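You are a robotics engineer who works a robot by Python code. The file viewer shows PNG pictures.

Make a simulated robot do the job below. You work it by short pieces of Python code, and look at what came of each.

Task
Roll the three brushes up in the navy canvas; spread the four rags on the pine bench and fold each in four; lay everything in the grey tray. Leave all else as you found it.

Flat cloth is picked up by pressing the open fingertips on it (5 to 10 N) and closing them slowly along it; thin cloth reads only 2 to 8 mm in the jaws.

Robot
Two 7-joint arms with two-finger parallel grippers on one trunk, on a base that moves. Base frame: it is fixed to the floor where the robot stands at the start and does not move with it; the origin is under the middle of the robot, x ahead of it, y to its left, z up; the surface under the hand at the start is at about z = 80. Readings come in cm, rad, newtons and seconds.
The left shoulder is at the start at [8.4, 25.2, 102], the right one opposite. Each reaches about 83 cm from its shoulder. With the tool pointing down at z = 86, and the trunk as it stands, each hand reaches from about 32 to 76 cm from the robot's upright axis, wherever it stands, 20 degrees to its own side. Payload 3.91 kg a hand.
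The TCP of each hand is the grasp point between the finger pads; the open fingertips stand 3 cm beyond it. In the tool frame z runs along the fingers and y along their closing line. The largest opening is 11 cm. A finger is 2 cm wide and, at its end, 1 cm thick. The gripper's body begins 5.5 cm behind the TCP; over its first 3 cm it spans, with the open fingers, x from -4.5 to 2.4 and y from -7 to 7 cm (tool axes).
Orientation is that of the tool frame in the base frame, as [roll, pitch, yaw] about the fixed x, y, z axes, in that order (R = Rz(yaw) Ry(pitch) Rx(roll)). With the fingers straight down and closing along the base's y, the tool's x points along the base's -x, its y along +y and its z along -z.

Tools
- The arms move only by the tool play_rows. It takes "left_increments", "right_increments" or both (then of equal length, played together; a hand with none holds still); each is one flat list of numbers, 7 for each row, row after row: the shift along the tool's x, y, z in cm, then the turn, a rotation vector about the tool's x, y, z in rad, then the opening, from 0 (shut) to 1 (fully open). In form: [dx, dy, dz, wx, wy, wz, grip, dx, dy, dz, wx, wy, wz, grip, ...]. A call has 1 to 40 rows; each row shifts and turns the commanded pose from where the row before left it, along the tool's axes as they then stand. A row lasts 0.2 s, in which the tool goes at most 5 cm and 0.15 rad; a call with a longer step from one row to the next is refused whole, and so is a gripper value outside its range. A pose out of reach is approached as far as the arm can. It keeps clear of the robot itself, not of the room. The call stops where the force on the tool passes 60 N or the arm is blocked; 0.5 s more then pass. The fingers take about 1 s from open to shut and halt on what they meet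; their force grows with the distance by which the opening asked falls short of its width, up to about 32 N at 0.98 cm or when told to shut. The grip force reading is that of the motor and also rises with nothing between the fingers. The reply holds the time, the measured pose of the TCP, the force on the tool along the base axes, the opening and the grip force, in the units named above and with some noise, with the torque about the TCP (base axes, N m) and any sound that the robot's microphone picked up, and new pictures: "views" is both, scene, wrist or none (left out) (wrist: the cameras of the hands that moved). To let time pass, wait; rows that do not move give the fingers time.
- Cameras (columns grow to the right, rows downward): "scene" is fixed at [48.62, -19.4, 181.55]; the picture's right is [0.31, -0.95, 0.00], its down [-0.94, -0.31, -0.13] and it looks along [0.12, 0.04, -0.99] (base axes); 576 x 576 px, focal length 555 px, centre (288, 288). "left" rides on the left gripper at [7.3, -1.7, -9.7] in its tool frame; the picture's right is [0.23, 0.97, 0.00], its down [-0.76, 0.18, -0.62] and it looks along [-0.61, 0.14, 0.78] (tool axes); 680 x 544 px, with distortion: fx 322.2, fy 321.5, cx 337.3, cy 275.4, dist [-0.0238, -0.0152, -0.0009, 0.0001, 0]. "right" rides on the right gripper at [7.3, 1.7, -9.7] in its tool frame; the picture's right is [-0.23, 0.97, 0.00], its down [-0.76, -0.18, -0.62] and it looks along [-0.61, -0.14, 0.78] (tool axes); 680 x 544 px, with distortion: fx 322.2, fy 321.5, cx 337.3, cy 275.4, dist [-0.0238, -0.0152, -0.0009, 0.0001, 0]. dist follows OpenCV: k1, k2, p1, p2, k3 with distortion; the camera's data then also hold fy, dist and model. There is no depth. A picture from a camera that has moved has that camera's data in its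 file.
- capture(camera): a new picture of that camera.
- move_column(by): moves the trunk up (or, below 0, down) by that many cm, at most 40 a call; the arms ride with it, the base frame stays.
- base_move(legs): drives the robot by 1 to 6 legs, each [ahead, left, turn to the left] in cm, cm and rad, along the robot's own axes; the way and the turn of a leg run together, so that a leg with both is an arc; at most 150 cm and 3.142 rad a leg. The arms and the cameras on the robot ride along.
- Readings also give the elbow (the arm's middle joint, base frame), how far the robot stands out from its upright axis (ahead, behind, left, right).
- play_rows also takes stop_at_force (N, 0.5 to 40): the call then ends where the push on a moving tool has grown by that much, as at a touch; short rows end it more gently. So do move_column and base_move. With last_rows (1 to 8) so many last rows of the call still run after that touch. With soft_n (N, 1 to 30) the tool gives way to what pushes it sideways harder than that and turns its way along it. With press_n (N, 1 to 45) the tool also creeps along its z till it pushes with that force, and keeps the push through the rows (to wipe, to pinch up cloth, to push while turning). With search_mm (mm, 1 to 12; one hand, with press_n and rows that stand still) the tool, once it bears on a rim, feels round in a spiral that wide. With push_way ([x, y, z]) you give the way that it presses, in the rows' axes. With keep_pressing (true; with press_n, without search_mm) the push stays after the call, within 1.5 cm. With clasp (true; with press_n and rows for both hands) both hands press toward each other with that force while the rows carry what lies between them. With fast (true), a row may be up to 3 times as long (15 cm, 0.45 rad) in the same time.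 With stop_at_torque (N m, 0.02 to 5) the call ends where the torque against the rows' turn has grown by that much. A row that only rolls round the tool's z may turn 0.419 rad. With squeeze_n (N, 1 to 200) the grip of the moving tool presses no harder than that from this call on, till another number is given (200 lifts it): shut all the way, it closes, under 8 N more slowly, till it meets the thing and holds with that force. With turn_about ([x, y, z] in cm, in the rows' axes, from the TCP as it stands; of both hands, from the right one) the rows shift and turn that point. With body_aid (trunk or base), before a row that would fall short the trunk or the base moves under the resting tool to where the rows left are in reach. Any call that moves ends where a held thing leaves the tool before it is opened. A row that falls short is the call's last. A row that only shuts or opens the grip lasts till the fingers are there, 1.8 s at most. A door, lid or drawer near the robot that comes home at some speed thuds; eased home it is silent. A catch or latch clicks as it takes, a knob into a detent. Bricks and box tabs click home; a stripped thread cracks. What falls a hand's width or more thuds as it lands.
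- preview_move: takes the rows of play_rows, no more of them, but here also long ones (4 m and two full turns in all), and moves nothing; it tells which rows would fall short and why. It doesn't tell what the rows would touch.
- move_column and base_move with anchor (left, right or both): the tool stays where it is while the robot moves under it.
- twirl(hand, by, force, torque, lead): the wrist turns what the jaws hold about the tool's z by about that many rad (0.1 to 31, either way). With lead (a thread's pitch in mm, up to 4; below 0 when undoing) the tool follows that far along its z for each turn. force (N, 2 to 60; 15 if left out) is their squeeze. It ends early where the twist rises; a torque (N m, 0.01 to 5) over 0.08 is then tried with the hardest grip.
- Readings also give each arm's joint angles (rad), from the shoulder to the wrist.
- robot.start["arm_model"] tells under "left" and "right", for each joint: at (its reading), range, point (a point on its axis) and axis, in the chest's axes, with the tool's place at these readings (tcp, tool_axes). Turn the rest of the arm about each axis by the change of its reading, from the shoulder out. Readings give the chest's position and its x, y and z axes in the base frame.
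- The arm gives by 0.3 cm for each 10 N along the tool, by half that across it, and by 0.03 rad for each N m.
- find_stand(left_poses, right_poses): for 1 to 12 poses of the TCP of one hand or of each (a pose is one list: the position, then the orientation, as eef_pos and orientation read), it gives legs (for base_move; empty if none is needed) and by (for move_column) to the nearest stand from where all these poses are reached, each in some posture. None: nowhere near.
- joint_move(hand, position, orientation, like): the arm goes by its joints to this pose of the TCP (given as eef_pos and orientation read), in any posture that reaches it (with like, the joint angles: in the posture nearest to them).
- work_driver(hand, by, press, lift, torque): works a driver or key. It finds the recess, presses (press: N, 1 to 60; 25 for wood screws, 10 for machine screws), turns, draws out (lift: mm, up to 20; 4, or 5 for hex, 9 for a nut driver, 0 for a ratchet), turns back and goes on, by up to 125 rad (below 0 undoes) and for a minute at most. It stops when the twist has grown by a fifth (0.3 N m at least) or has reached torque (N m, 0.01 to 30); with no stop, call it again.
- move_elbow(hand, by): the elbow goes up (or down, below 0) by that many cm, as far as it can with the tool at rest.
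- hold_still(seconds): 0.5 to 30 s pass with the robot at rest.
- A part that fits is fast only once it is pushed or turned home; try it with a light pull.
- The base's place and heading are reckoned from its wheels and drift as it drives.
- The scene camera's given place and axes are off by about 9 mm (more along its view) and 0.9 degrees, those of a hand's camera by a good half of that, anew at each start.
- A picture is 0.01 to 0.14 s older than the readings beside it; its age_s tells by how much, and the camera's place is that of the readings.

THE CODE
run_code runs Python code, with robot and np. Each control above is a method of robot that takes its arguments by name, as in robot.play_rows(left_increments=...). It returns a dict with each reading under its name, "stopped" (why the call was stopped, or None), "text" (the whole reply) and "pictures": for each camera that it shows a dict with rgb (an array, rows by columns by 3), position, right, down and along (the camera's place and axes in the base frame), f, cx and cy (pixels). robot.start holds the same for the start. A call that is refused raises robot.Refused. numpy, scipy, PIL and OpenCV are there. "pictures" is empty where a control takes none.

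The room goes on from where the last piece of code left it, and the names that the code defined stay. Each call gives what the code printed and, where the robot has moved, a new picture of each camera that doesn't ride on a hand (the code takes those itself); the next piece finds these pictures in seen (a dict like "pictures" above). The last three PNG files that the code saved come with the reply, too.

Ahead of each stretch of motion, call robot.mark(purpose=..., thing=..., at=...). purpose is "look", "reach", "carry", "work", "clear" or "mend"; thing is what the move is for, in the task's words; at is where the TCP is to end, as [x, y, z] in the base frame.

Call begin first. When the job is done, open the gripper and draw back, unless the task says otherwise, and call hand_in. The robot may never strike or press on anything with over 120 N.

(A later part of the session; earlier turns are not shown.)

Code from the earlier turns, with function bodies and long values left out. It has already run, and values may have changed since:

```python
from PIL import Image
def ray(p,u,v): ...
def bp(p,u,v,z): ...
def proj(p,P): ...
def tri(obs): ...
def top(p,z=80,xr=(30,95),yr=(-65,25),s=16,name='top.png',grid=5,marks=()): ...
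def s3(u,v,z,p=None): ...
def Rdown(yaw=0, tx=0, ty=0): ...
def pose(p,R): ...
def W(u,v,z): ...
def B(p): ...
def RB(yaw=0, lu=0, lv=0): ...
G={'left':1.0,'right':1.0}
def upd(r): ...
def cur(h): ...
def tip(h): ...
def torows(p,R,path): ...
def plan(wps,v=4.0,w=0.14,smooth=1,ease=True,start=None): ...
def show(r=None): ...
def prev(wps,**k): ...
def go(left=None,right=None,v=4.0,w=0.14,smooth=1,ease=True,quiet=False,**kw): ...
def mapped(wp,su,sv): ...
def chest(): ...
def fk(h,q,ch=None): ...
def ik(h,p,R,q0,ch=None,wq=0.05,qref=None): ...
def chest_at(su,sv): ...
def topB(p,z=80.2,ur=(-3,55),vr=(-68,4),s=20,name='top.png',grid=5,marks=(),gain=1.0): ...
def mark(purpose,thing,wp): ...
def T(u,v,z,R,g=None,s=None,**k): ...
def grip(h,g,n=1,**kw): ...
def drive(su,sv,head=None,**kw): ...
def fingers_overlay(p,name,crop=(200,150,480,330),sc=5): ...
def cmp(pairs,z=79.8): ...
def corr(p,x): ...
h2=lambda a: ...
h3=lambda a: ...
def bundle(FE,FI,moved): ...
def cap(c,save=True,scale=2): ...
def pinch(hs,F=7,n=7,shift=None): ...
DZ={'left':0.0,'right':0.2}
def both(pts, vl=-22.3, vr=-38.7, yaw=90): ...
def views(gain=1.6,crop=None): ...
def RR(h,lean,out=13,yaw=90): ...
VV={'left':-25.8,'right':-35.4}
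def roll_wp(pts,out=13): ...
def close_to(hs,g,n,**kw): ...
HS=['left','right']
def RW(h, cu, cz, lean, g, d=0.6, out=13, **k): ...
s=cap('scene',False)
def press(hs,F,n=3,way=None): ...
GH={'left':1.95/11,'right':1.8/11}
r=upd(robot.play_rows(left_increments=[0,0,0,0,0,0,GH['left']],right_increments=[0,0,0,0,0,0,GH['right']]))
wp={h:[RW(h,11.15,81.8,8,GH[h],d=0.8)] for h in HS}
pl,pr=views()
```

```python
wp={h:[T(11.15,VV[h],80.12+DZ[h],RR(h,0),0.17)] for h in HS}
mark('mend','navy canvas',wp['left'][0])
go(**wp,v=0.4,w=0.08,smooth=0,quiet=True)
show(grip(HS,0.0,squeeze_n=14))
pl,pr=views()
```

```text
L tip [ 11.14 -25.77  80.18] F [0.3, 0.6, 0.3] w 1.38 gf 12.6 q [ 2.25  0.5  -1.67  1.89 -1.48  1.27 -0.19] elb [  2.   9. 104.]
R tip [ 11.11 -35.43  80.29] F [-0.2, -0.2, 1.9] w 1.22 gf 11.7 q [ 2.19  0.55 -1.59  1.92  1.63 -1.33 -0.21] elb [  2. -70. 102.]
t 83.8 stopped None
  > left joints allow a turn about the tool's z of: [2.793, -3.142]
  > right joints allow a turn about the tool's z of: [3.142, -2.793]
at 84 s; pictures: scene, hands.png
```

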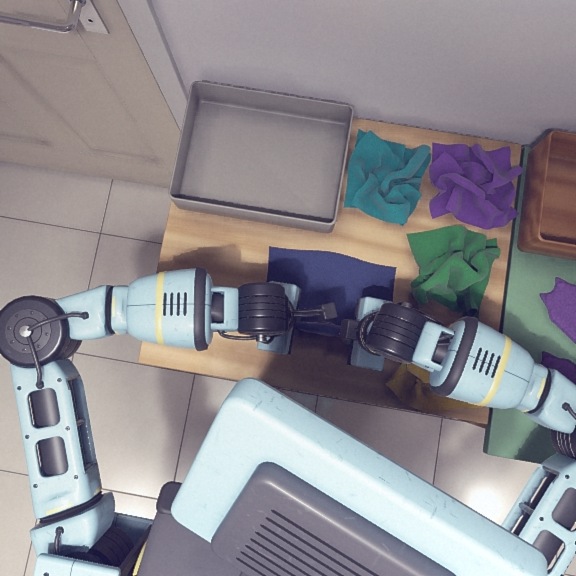

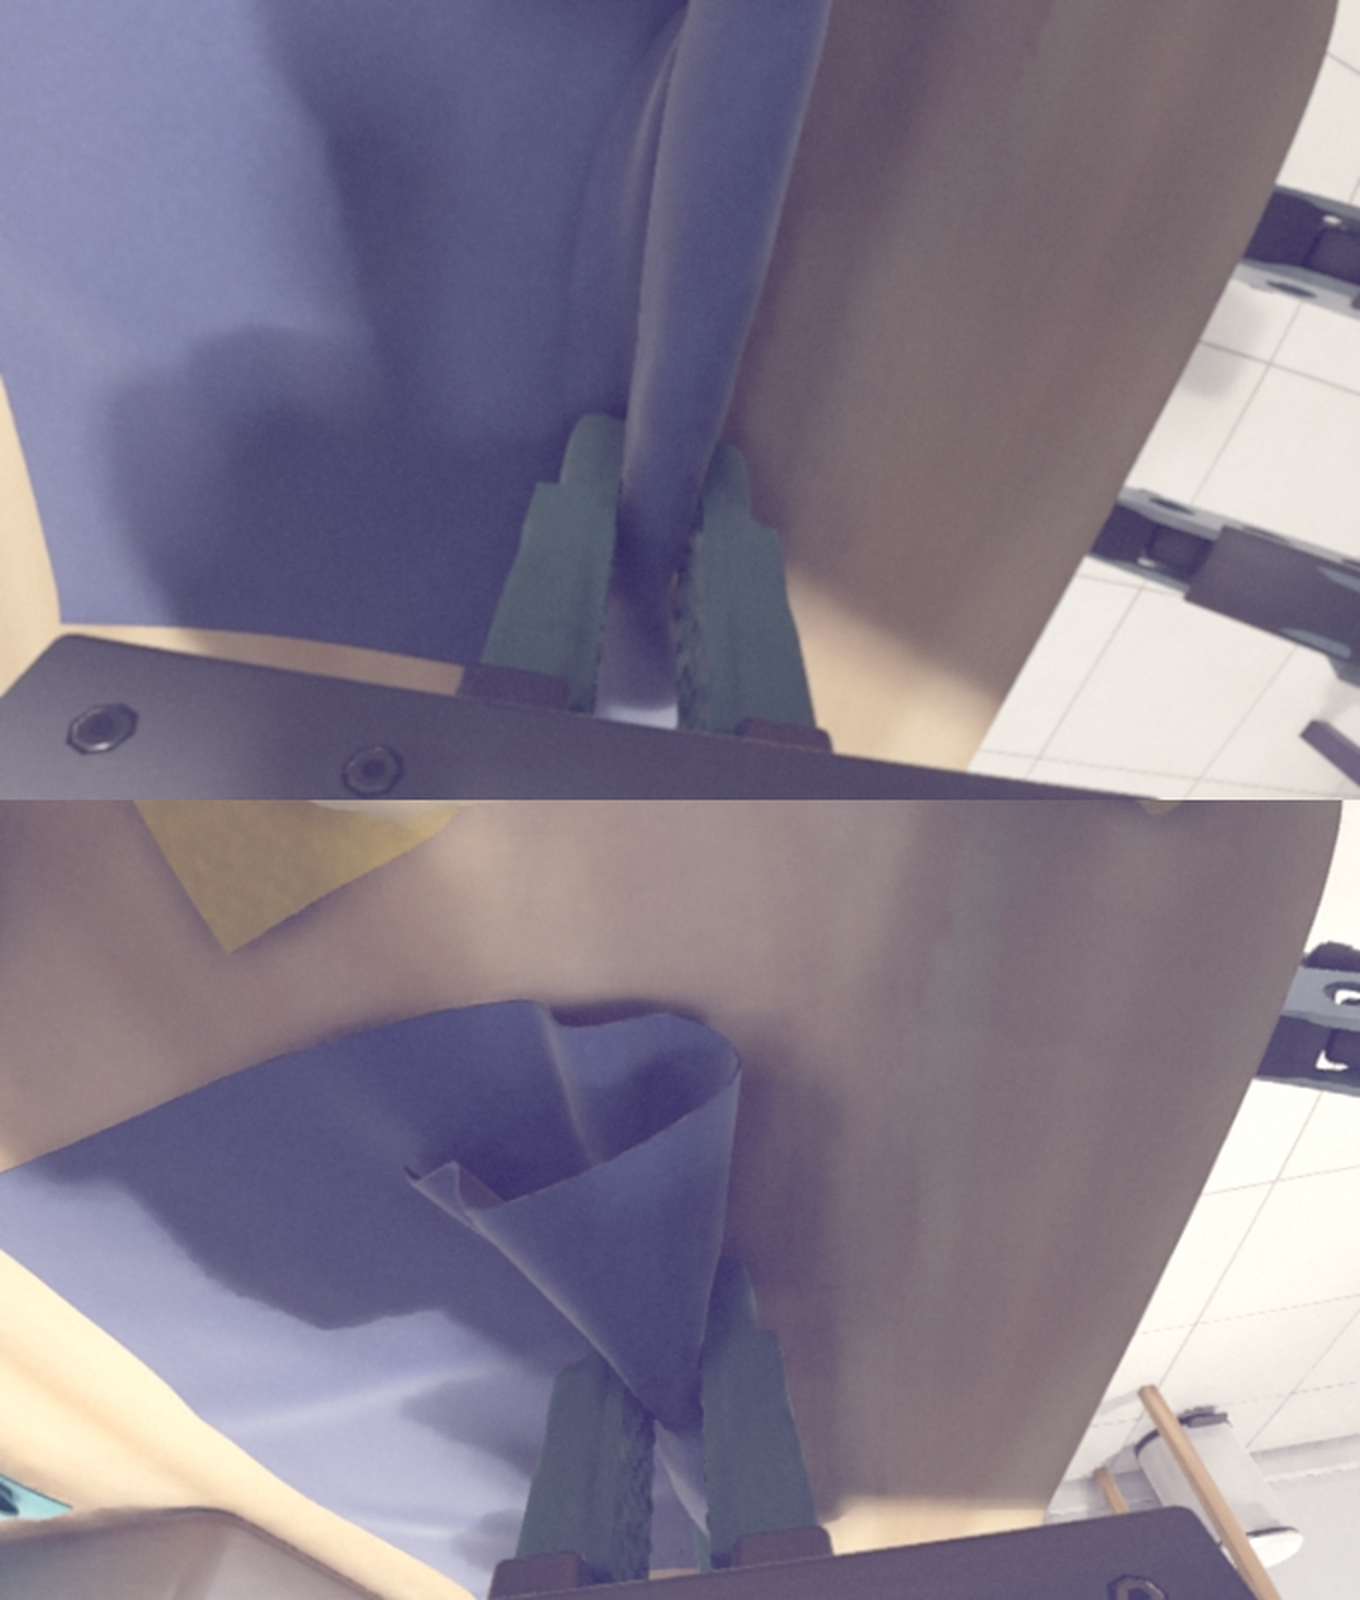

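```python
DZ['right']=0.15
CU,CZ=10.5,84.3
wp={h:[RW(h,11.15,82.6,10,0,d=1.8),RW(h,10.9,83.5,34,0,d=1.8),RW(h,CU,CZ,60,0,d=1.8)] for h in HS}
mark('work','navy canvas',wp['left'][-1])
go(**wp,v=1.0,w=0.11)
pl,pr=views()
s=cap('scene',False); topB(s,83,(-2,30),(-48,-12),30,gain=1.5,marks=[tip('left'),tip('right')]);
```

```text
L tip [  8.96 -25.75  83.35] F [-0.8, 4.3, -0.6] w 1.36 gf 11.8 q [ 2.05  0.22 -1.59  1.04 -0.68  1.93 -0.47] elb [ 5. -0. 98.]
R tip [  8.94 -35.5   83.61] F [0.7, -4.4, 0.2] w 1.22 gf 12.6 q [ 2.02  0.27 -1.52  1.09  2.41 -1.96 -0.44] elb [  4. -61.  97.]
t 87.0 stopped None
  > left joints allow a turn about the tool's z of: [2.618, -3.84]
  > right joints allow a turn about the tool's z of: [3.665, -2.618]
at 87 s; pictures: scene, hands.png, top.png
```

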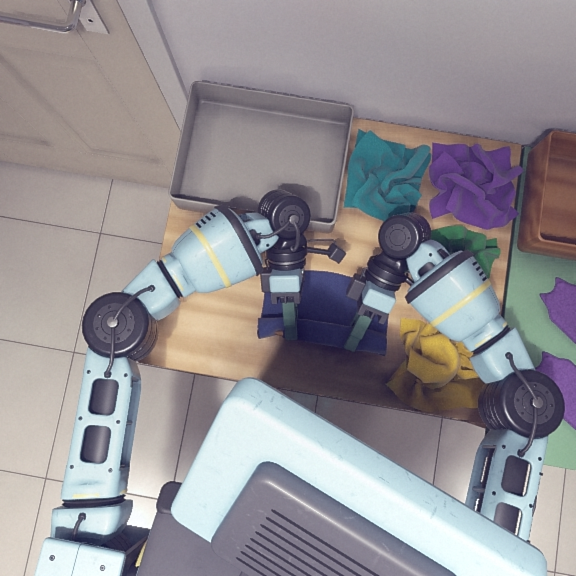

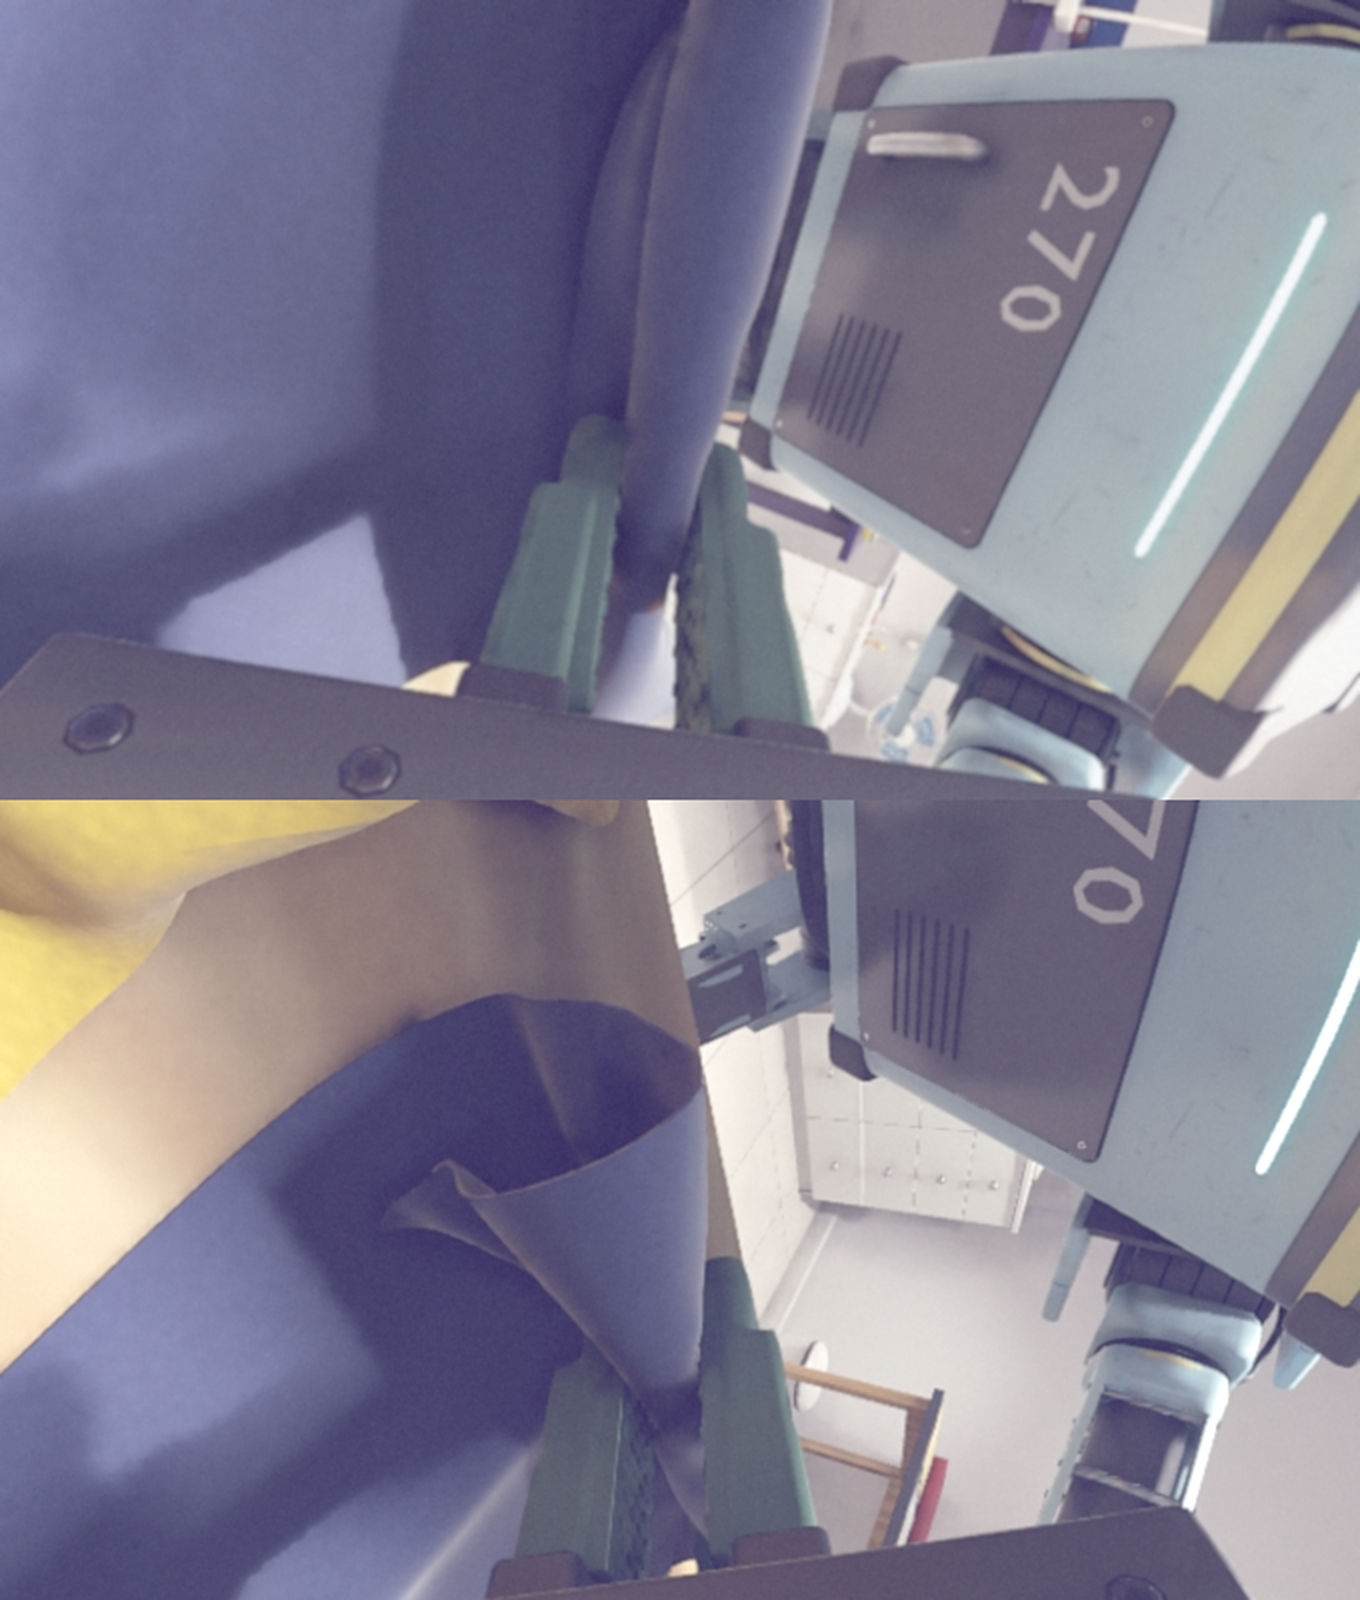

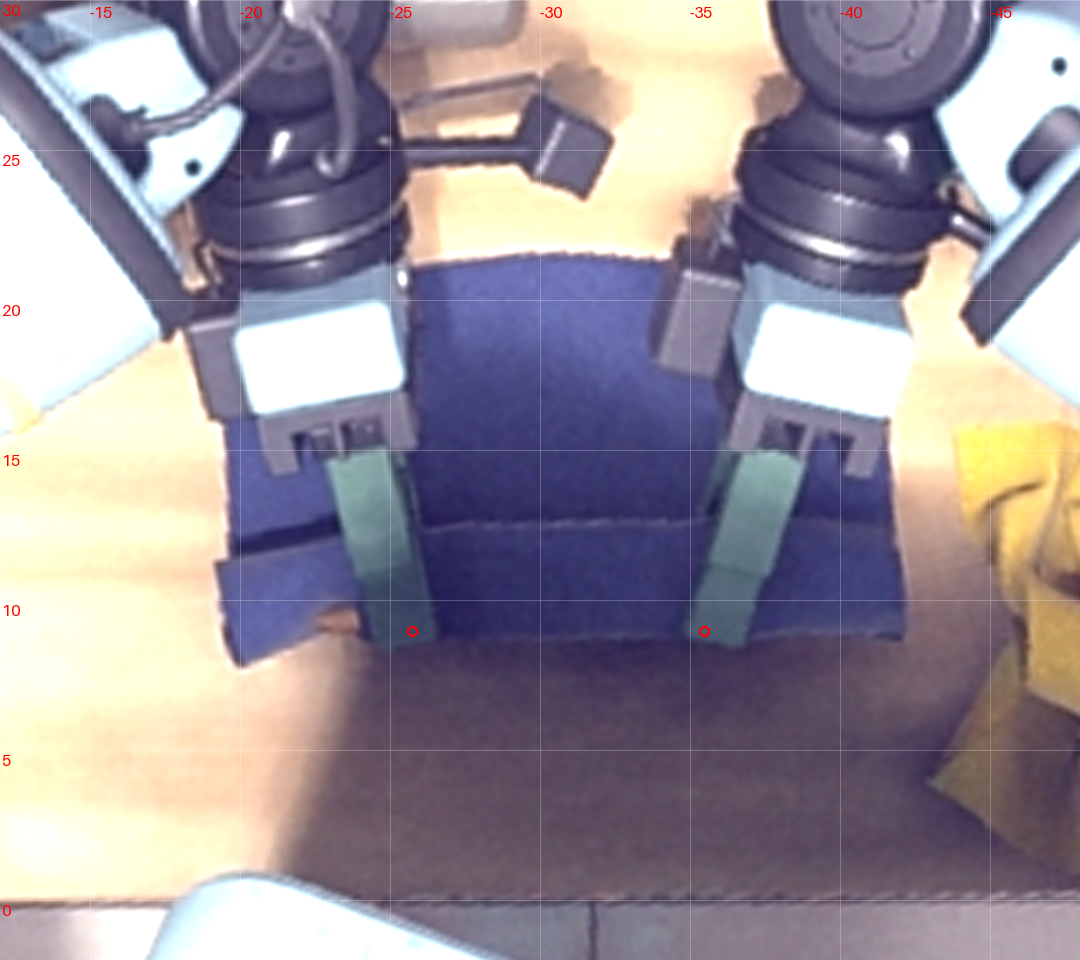

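```python
def avgcap(c,n=4):
    ps=[cap(c,False) for _ in range(n)]; p=dict(ps[-1]); p['rgb']=np.mean([q['rgb'] for q in ps],0).round().astype('uint8'); return p
def gam(im,g=1.6): return (np.clip((im/255.)**(1/g),0,1)*255).astype('uint8')
def zoom(p,box,sc,name,g=1.5):
    Image.fromarray(gam(p['rgb'],g)).crop(box).resize(((box[2]-box[0])*sc,(box[3]-box[1])*sc),Image.BICUBIC).save(name)
s=avgcap('scene'); zoom(s,(245,295,325,360),14,'z1.png',1.3)
pl=avgcap('left'); zoom(pl,(270,180,400,380),7,'z2.png')
```

```text
at 87 s; pictures: z1.png, z2.png
```

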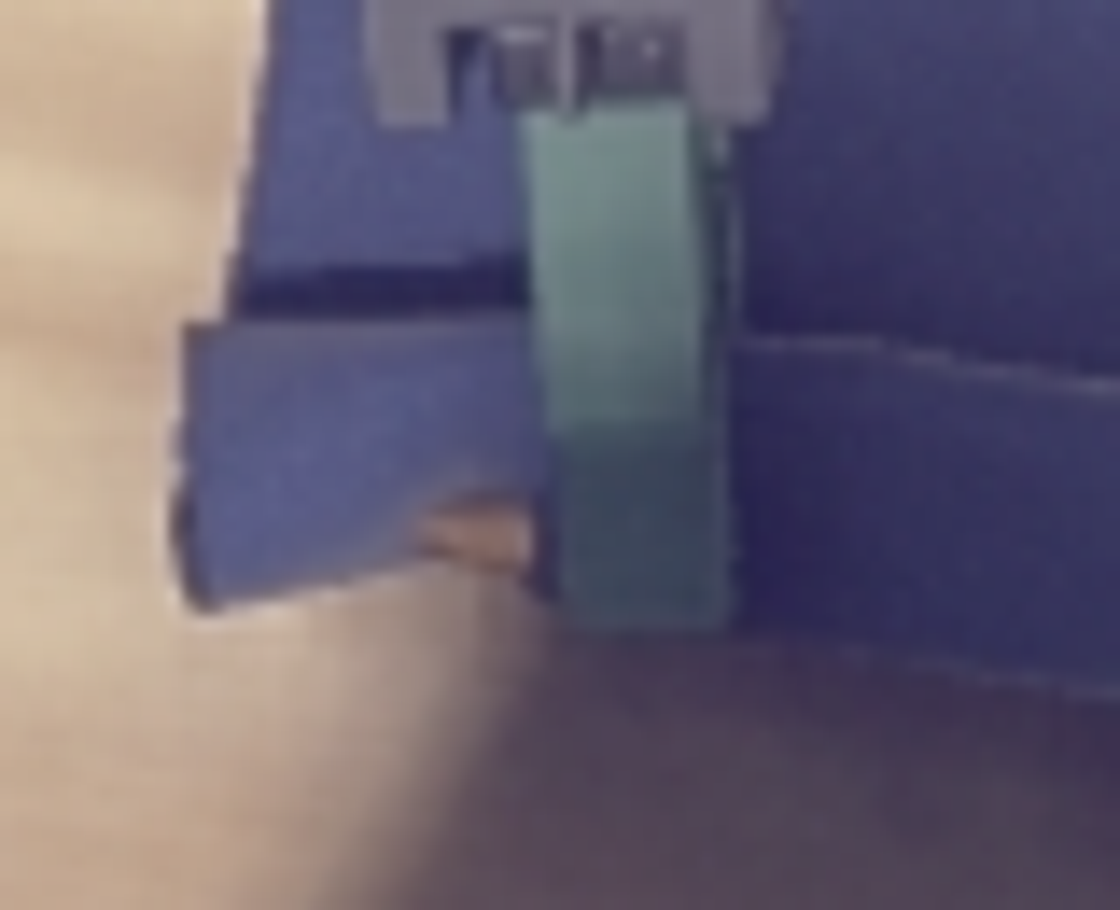

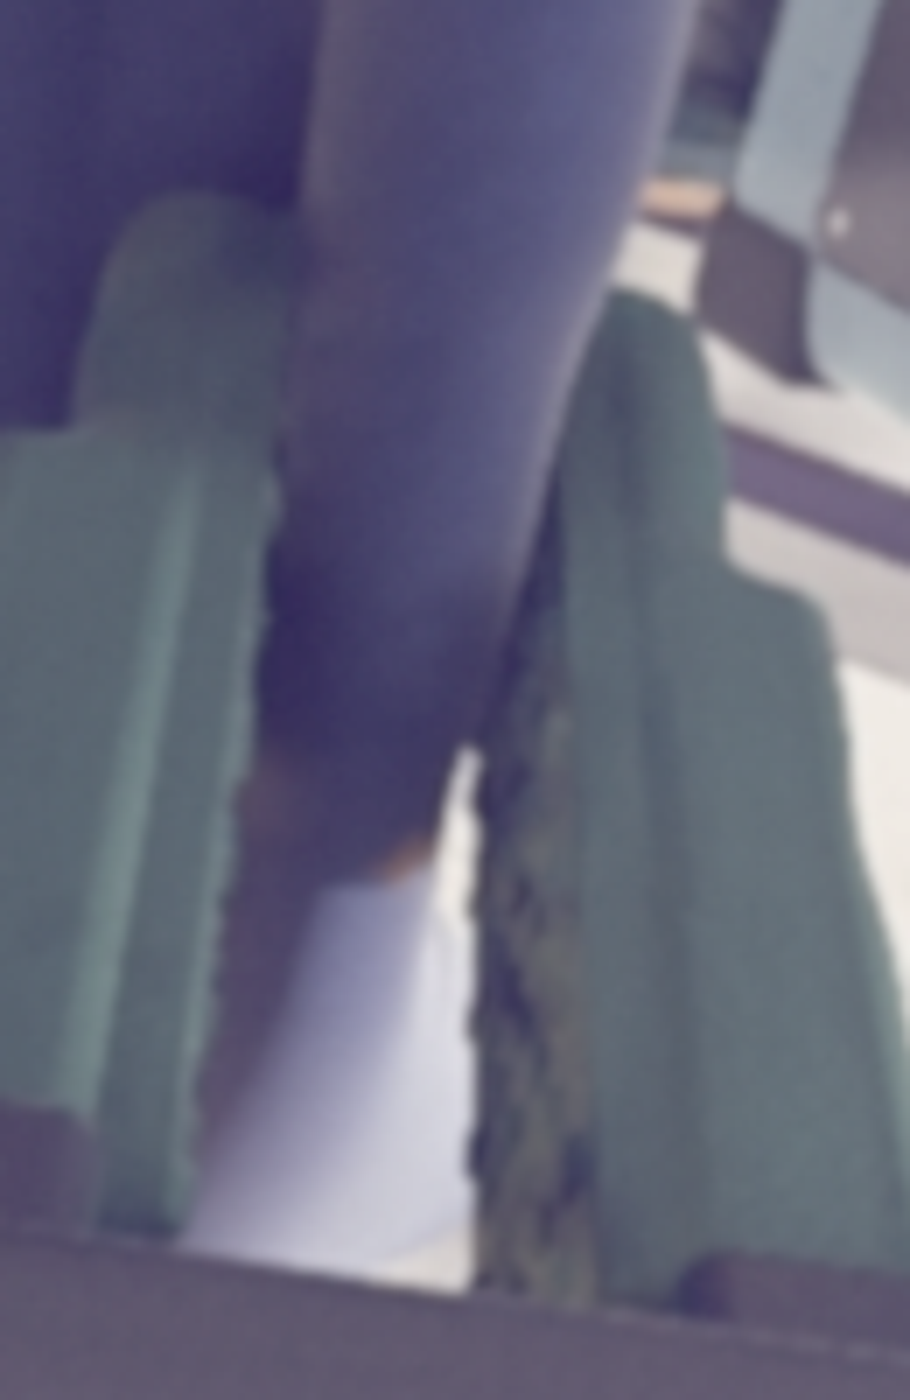

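```python
CU,CZ=10.65,84.4
GO=4.9/11
def swing_back(h):
    return [RW(h,CU,CZ,56,GO,d=0.6),RW(h,CU,CZ,32,GO,d=-1.0),RW(h,CU,CZ,0,GO,d=-1.0),RW(h,CU,CZ,-30,GO,d=-1.0),RW(h,CU,CZ,-47,GO,d=0.0),RW(h,CU,CZ,-50,GO,d=1.9,s=0.8)]
print(prev({'left':swing_back('left')}))
mark('reach','navy canvas',swing_back('left')[-1])
r=grip('left',GO,squeeze_n=200); 
go(left=swing_back('left'),v=2,w=0.14)
pl,pr=views()
s=cap('scene',False); topB(s,83,(-2,30),(-48,-12),30,gain=1.5,marks=[tip('left'),tip('right')]);
```

```text
every row is in reach
L tip [ 12.07 -25.74  83.19] F [-0.7, 0.2, 0.4] w 4.86 gf 0.0 q [ 2.34  0.47 -1.91  2.39 -2.57  1.42  0.45] elb [  3.   8. 106.]
R tip [  8.97 -35.39  83.56] F [0.5, -0.4, -0.6] w 1.22 gf 12.4 q [ 2.02  0.27 -1.51  1.09  2.41 -1.95 -0.43] elb [  4. -61.  97.]
t 92.1 stopped None
  > left joints allow a turn about the tool's z of: [4.014, -3.316]
at 92 s; pictures: scene, hands.png, top.png
```

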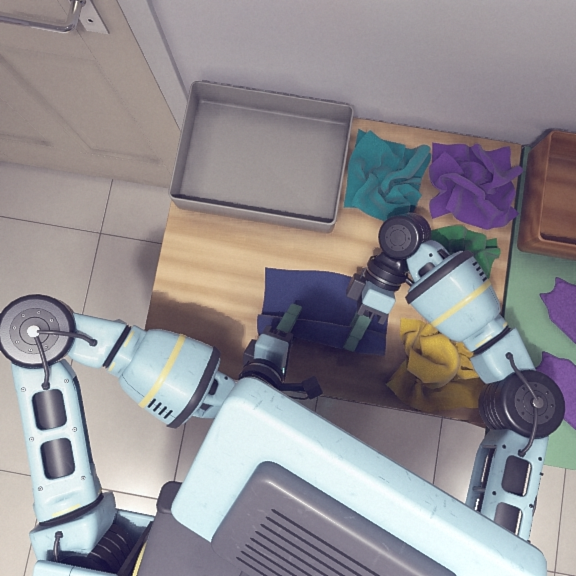

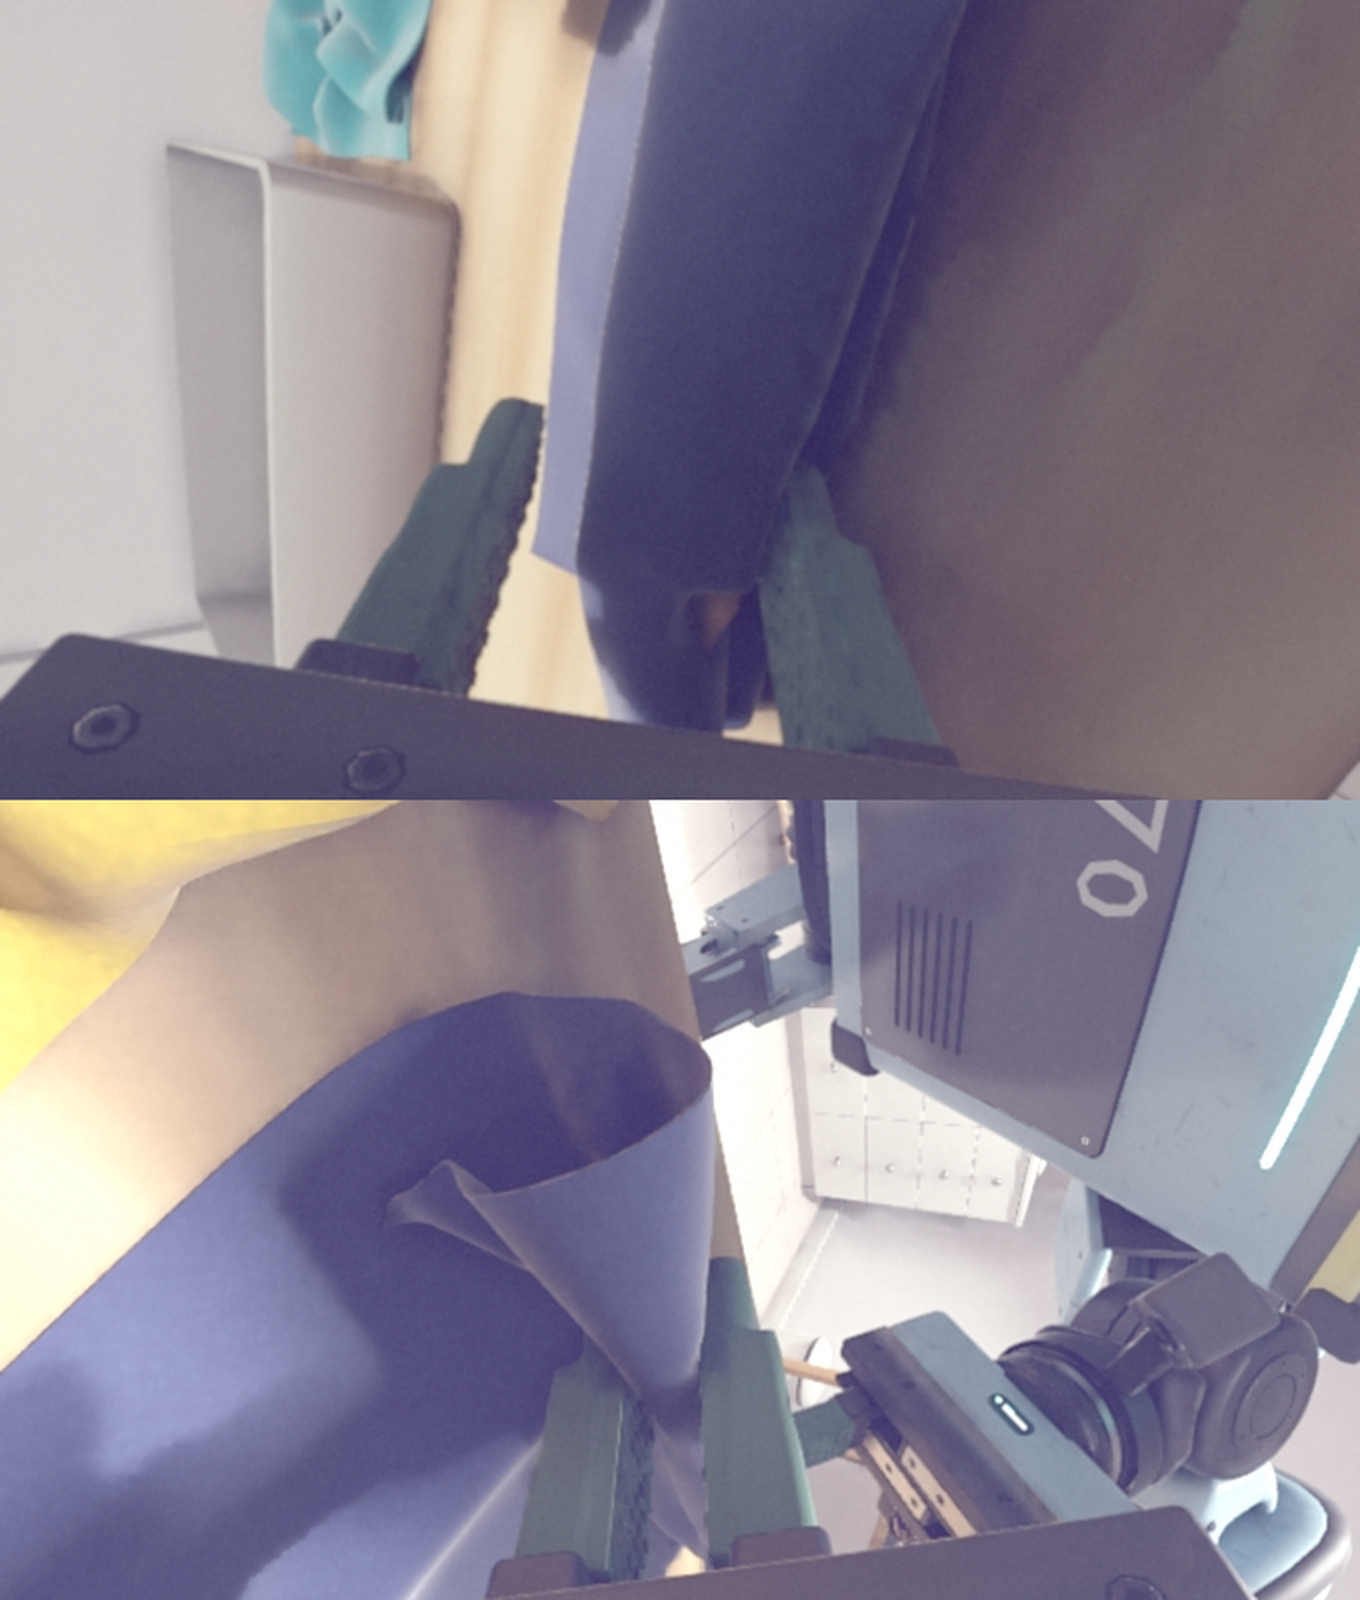

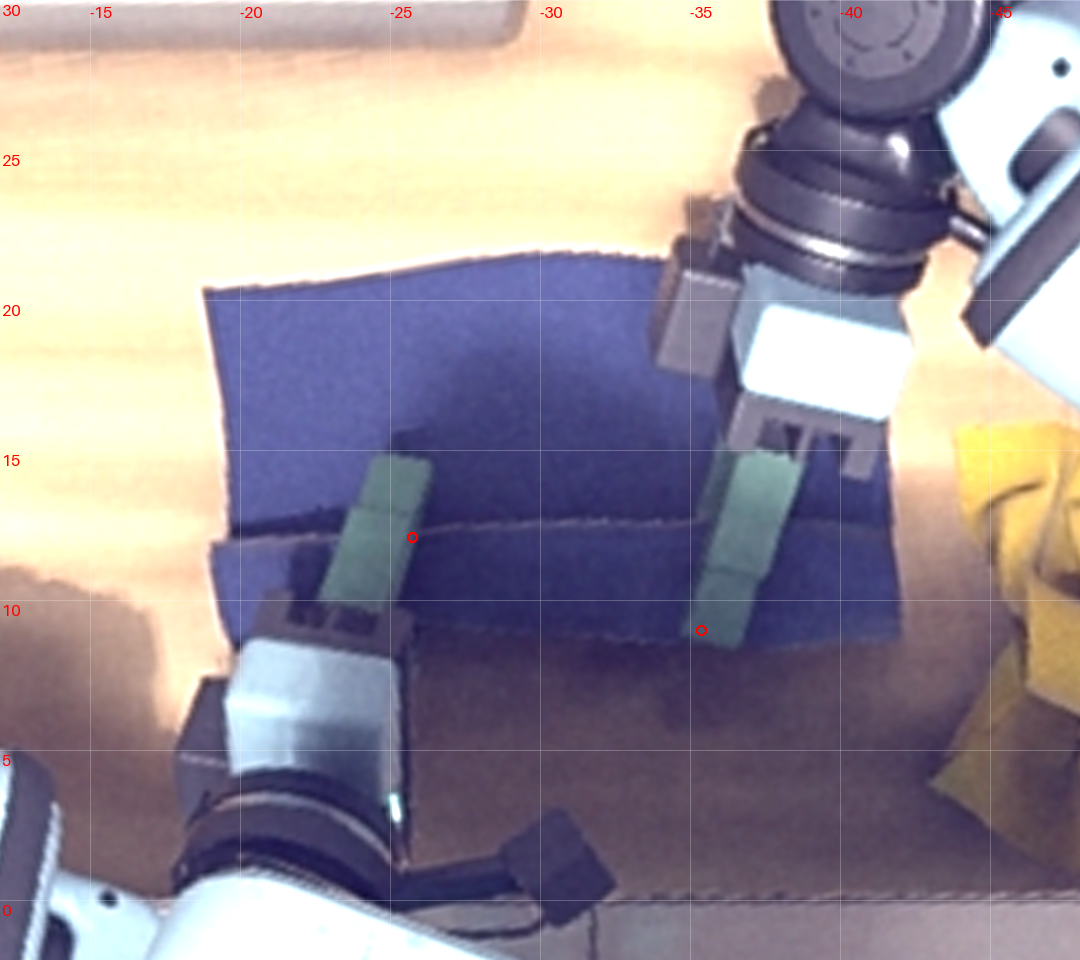

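```python
mark('work','navy canvas',RW('left',CU,CZ,60,0,d=1.9))
show(grip('left',0.0,squeeze_n=14))
pl,pr=views()
s=cap('scene',False); topB(s,83,(-2,30),(-48,-12),30,gain=1.5,marks=[tip('left'),tip('right')]);
```

```text
L tip [ 12.02 -25.71  83.28] F [-1.8, 2.2, 1.3] w 1.39 gf 13.0 q [ 2.35  0.46 -1.91  2.4  -2.56  1.44  0.45] elb [  3.   8. 106.]
R tip [  8.99 -35.44  83.55] F [1.8, -2.2, -1.2] w 1.29 gf 14.8 q [ 2.02  0.27 -1.52  1.09  2.41 -1.95 -0.43] elb [  4. -61.  97.]
t 95.2 stopped None
  > left joints allow a turn about the tool's z of: [4.014, -3.316]
at 96 s; pictures: scene, hands.png, top.png
```

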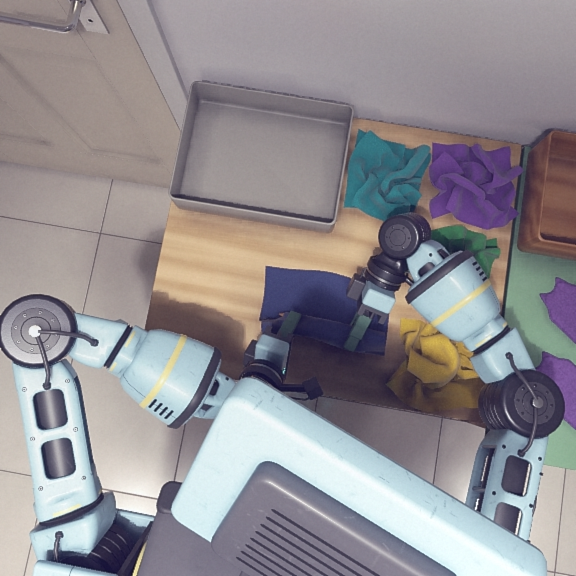

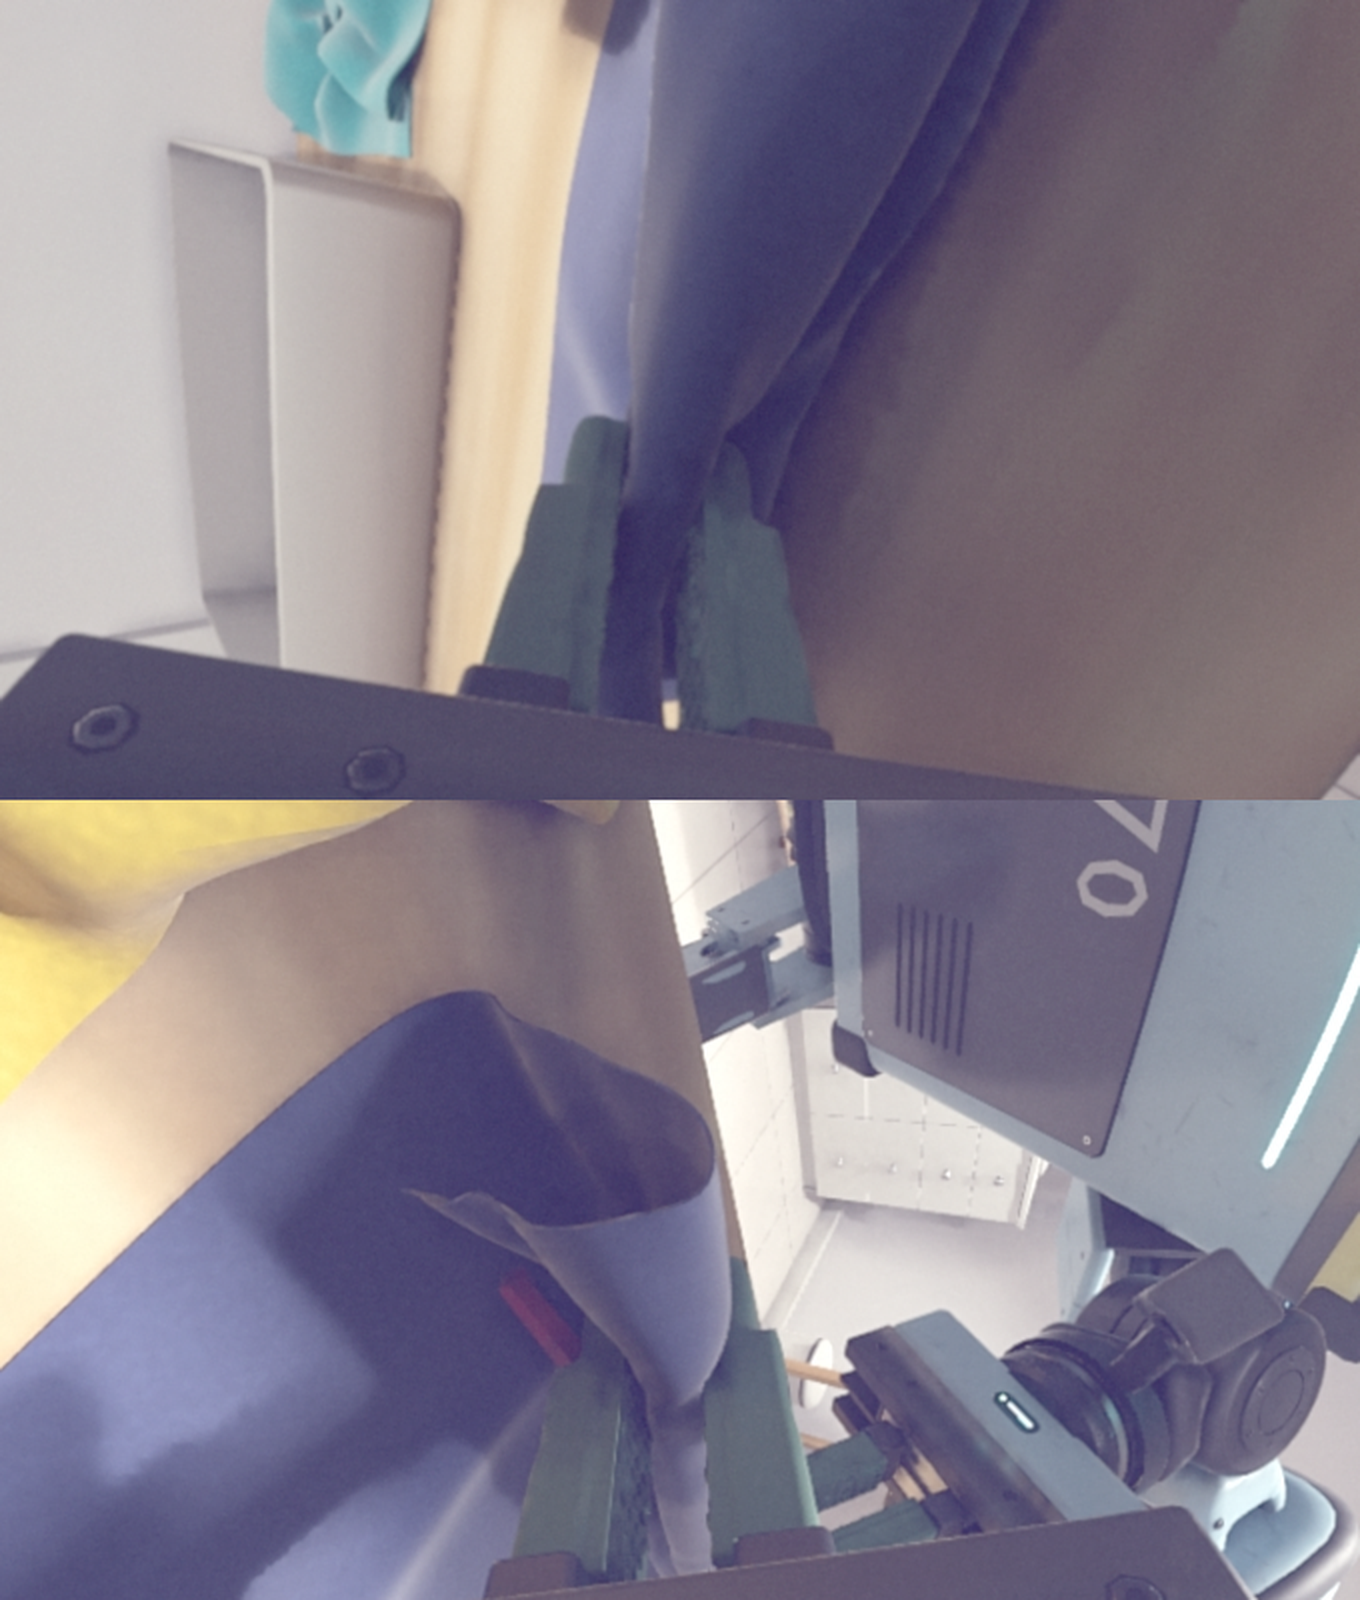

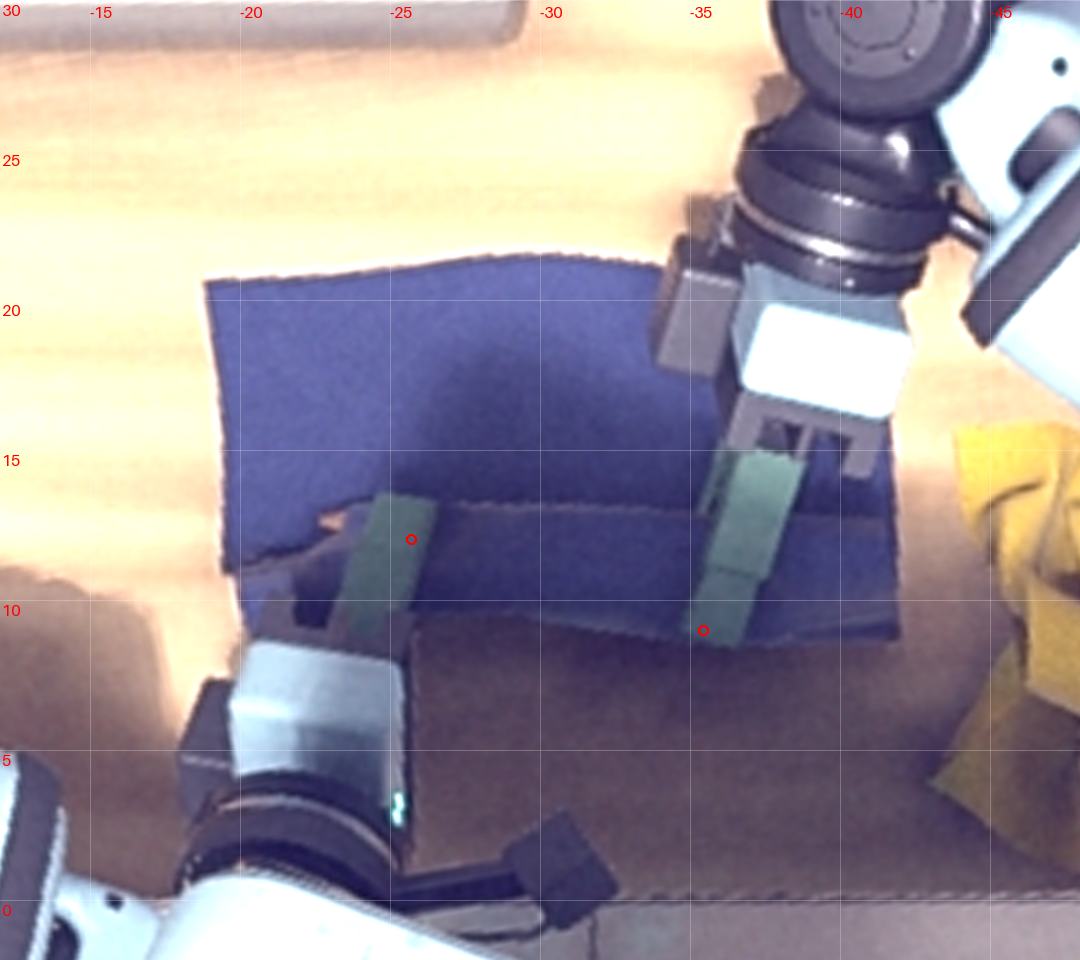

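```python
pr=avgcap('right'); zoom(pr,(170,80,400,390),5,'z1.png',1.8)
s=avgcap('scene'); zoom(s,(245,290,400,365),9,'z2.png',1.5)
def at_v(p,u,v,vv):
    o,d=ray(p,u,v); ob=B(o); db=B(o+d)-ob; t=(vv-ob[1])/db[1]; return ob+t*db,t
for px in [(514/2,478/2),(570/2,550/2)]:
    for vv in(-39.5,-38.6,-37.5,-36,-34): print(px,*at_v(pr,*px,vv))
pl=avgcap('left'); zoom(pl,(240,0,560,380),4,'z3.png',1.8)
```

```text
(257.0, 239.0) [ 12.23 -39.5   83.37] 10.557324838645139
(257.0, 239.0) [ 11.61 -38.6   82.39] 12.023980715941779
(257.0, 239.0) [ 10.84 -37.5   81.2 ] 13.816560121526566
(257.0, 239.0) [  9.81 -36.    79.57] 16.260986583687636
(257.0, 239.0) [  8.42 -34.    77.4 ] 19.520221866569063
(285.0, 275.0) [ 13.18 -39.5   85.13] 9.062573056973504
(285.0, 275.0) [ 12.69 -38.6   84.4 ] 10.321573442069747
(285.0, 275.0) [ 12.1 -37.5  83.5] 11.860351690520716
(285.0, 275.0) [ 11.28 -36.    82.29] 13.958685665681124
(285.0, 275.0) [ 10.19 -34.    80.66] 16.756464299228337
at 96 s; pictures: z1.png, z2.png, z3.png
```

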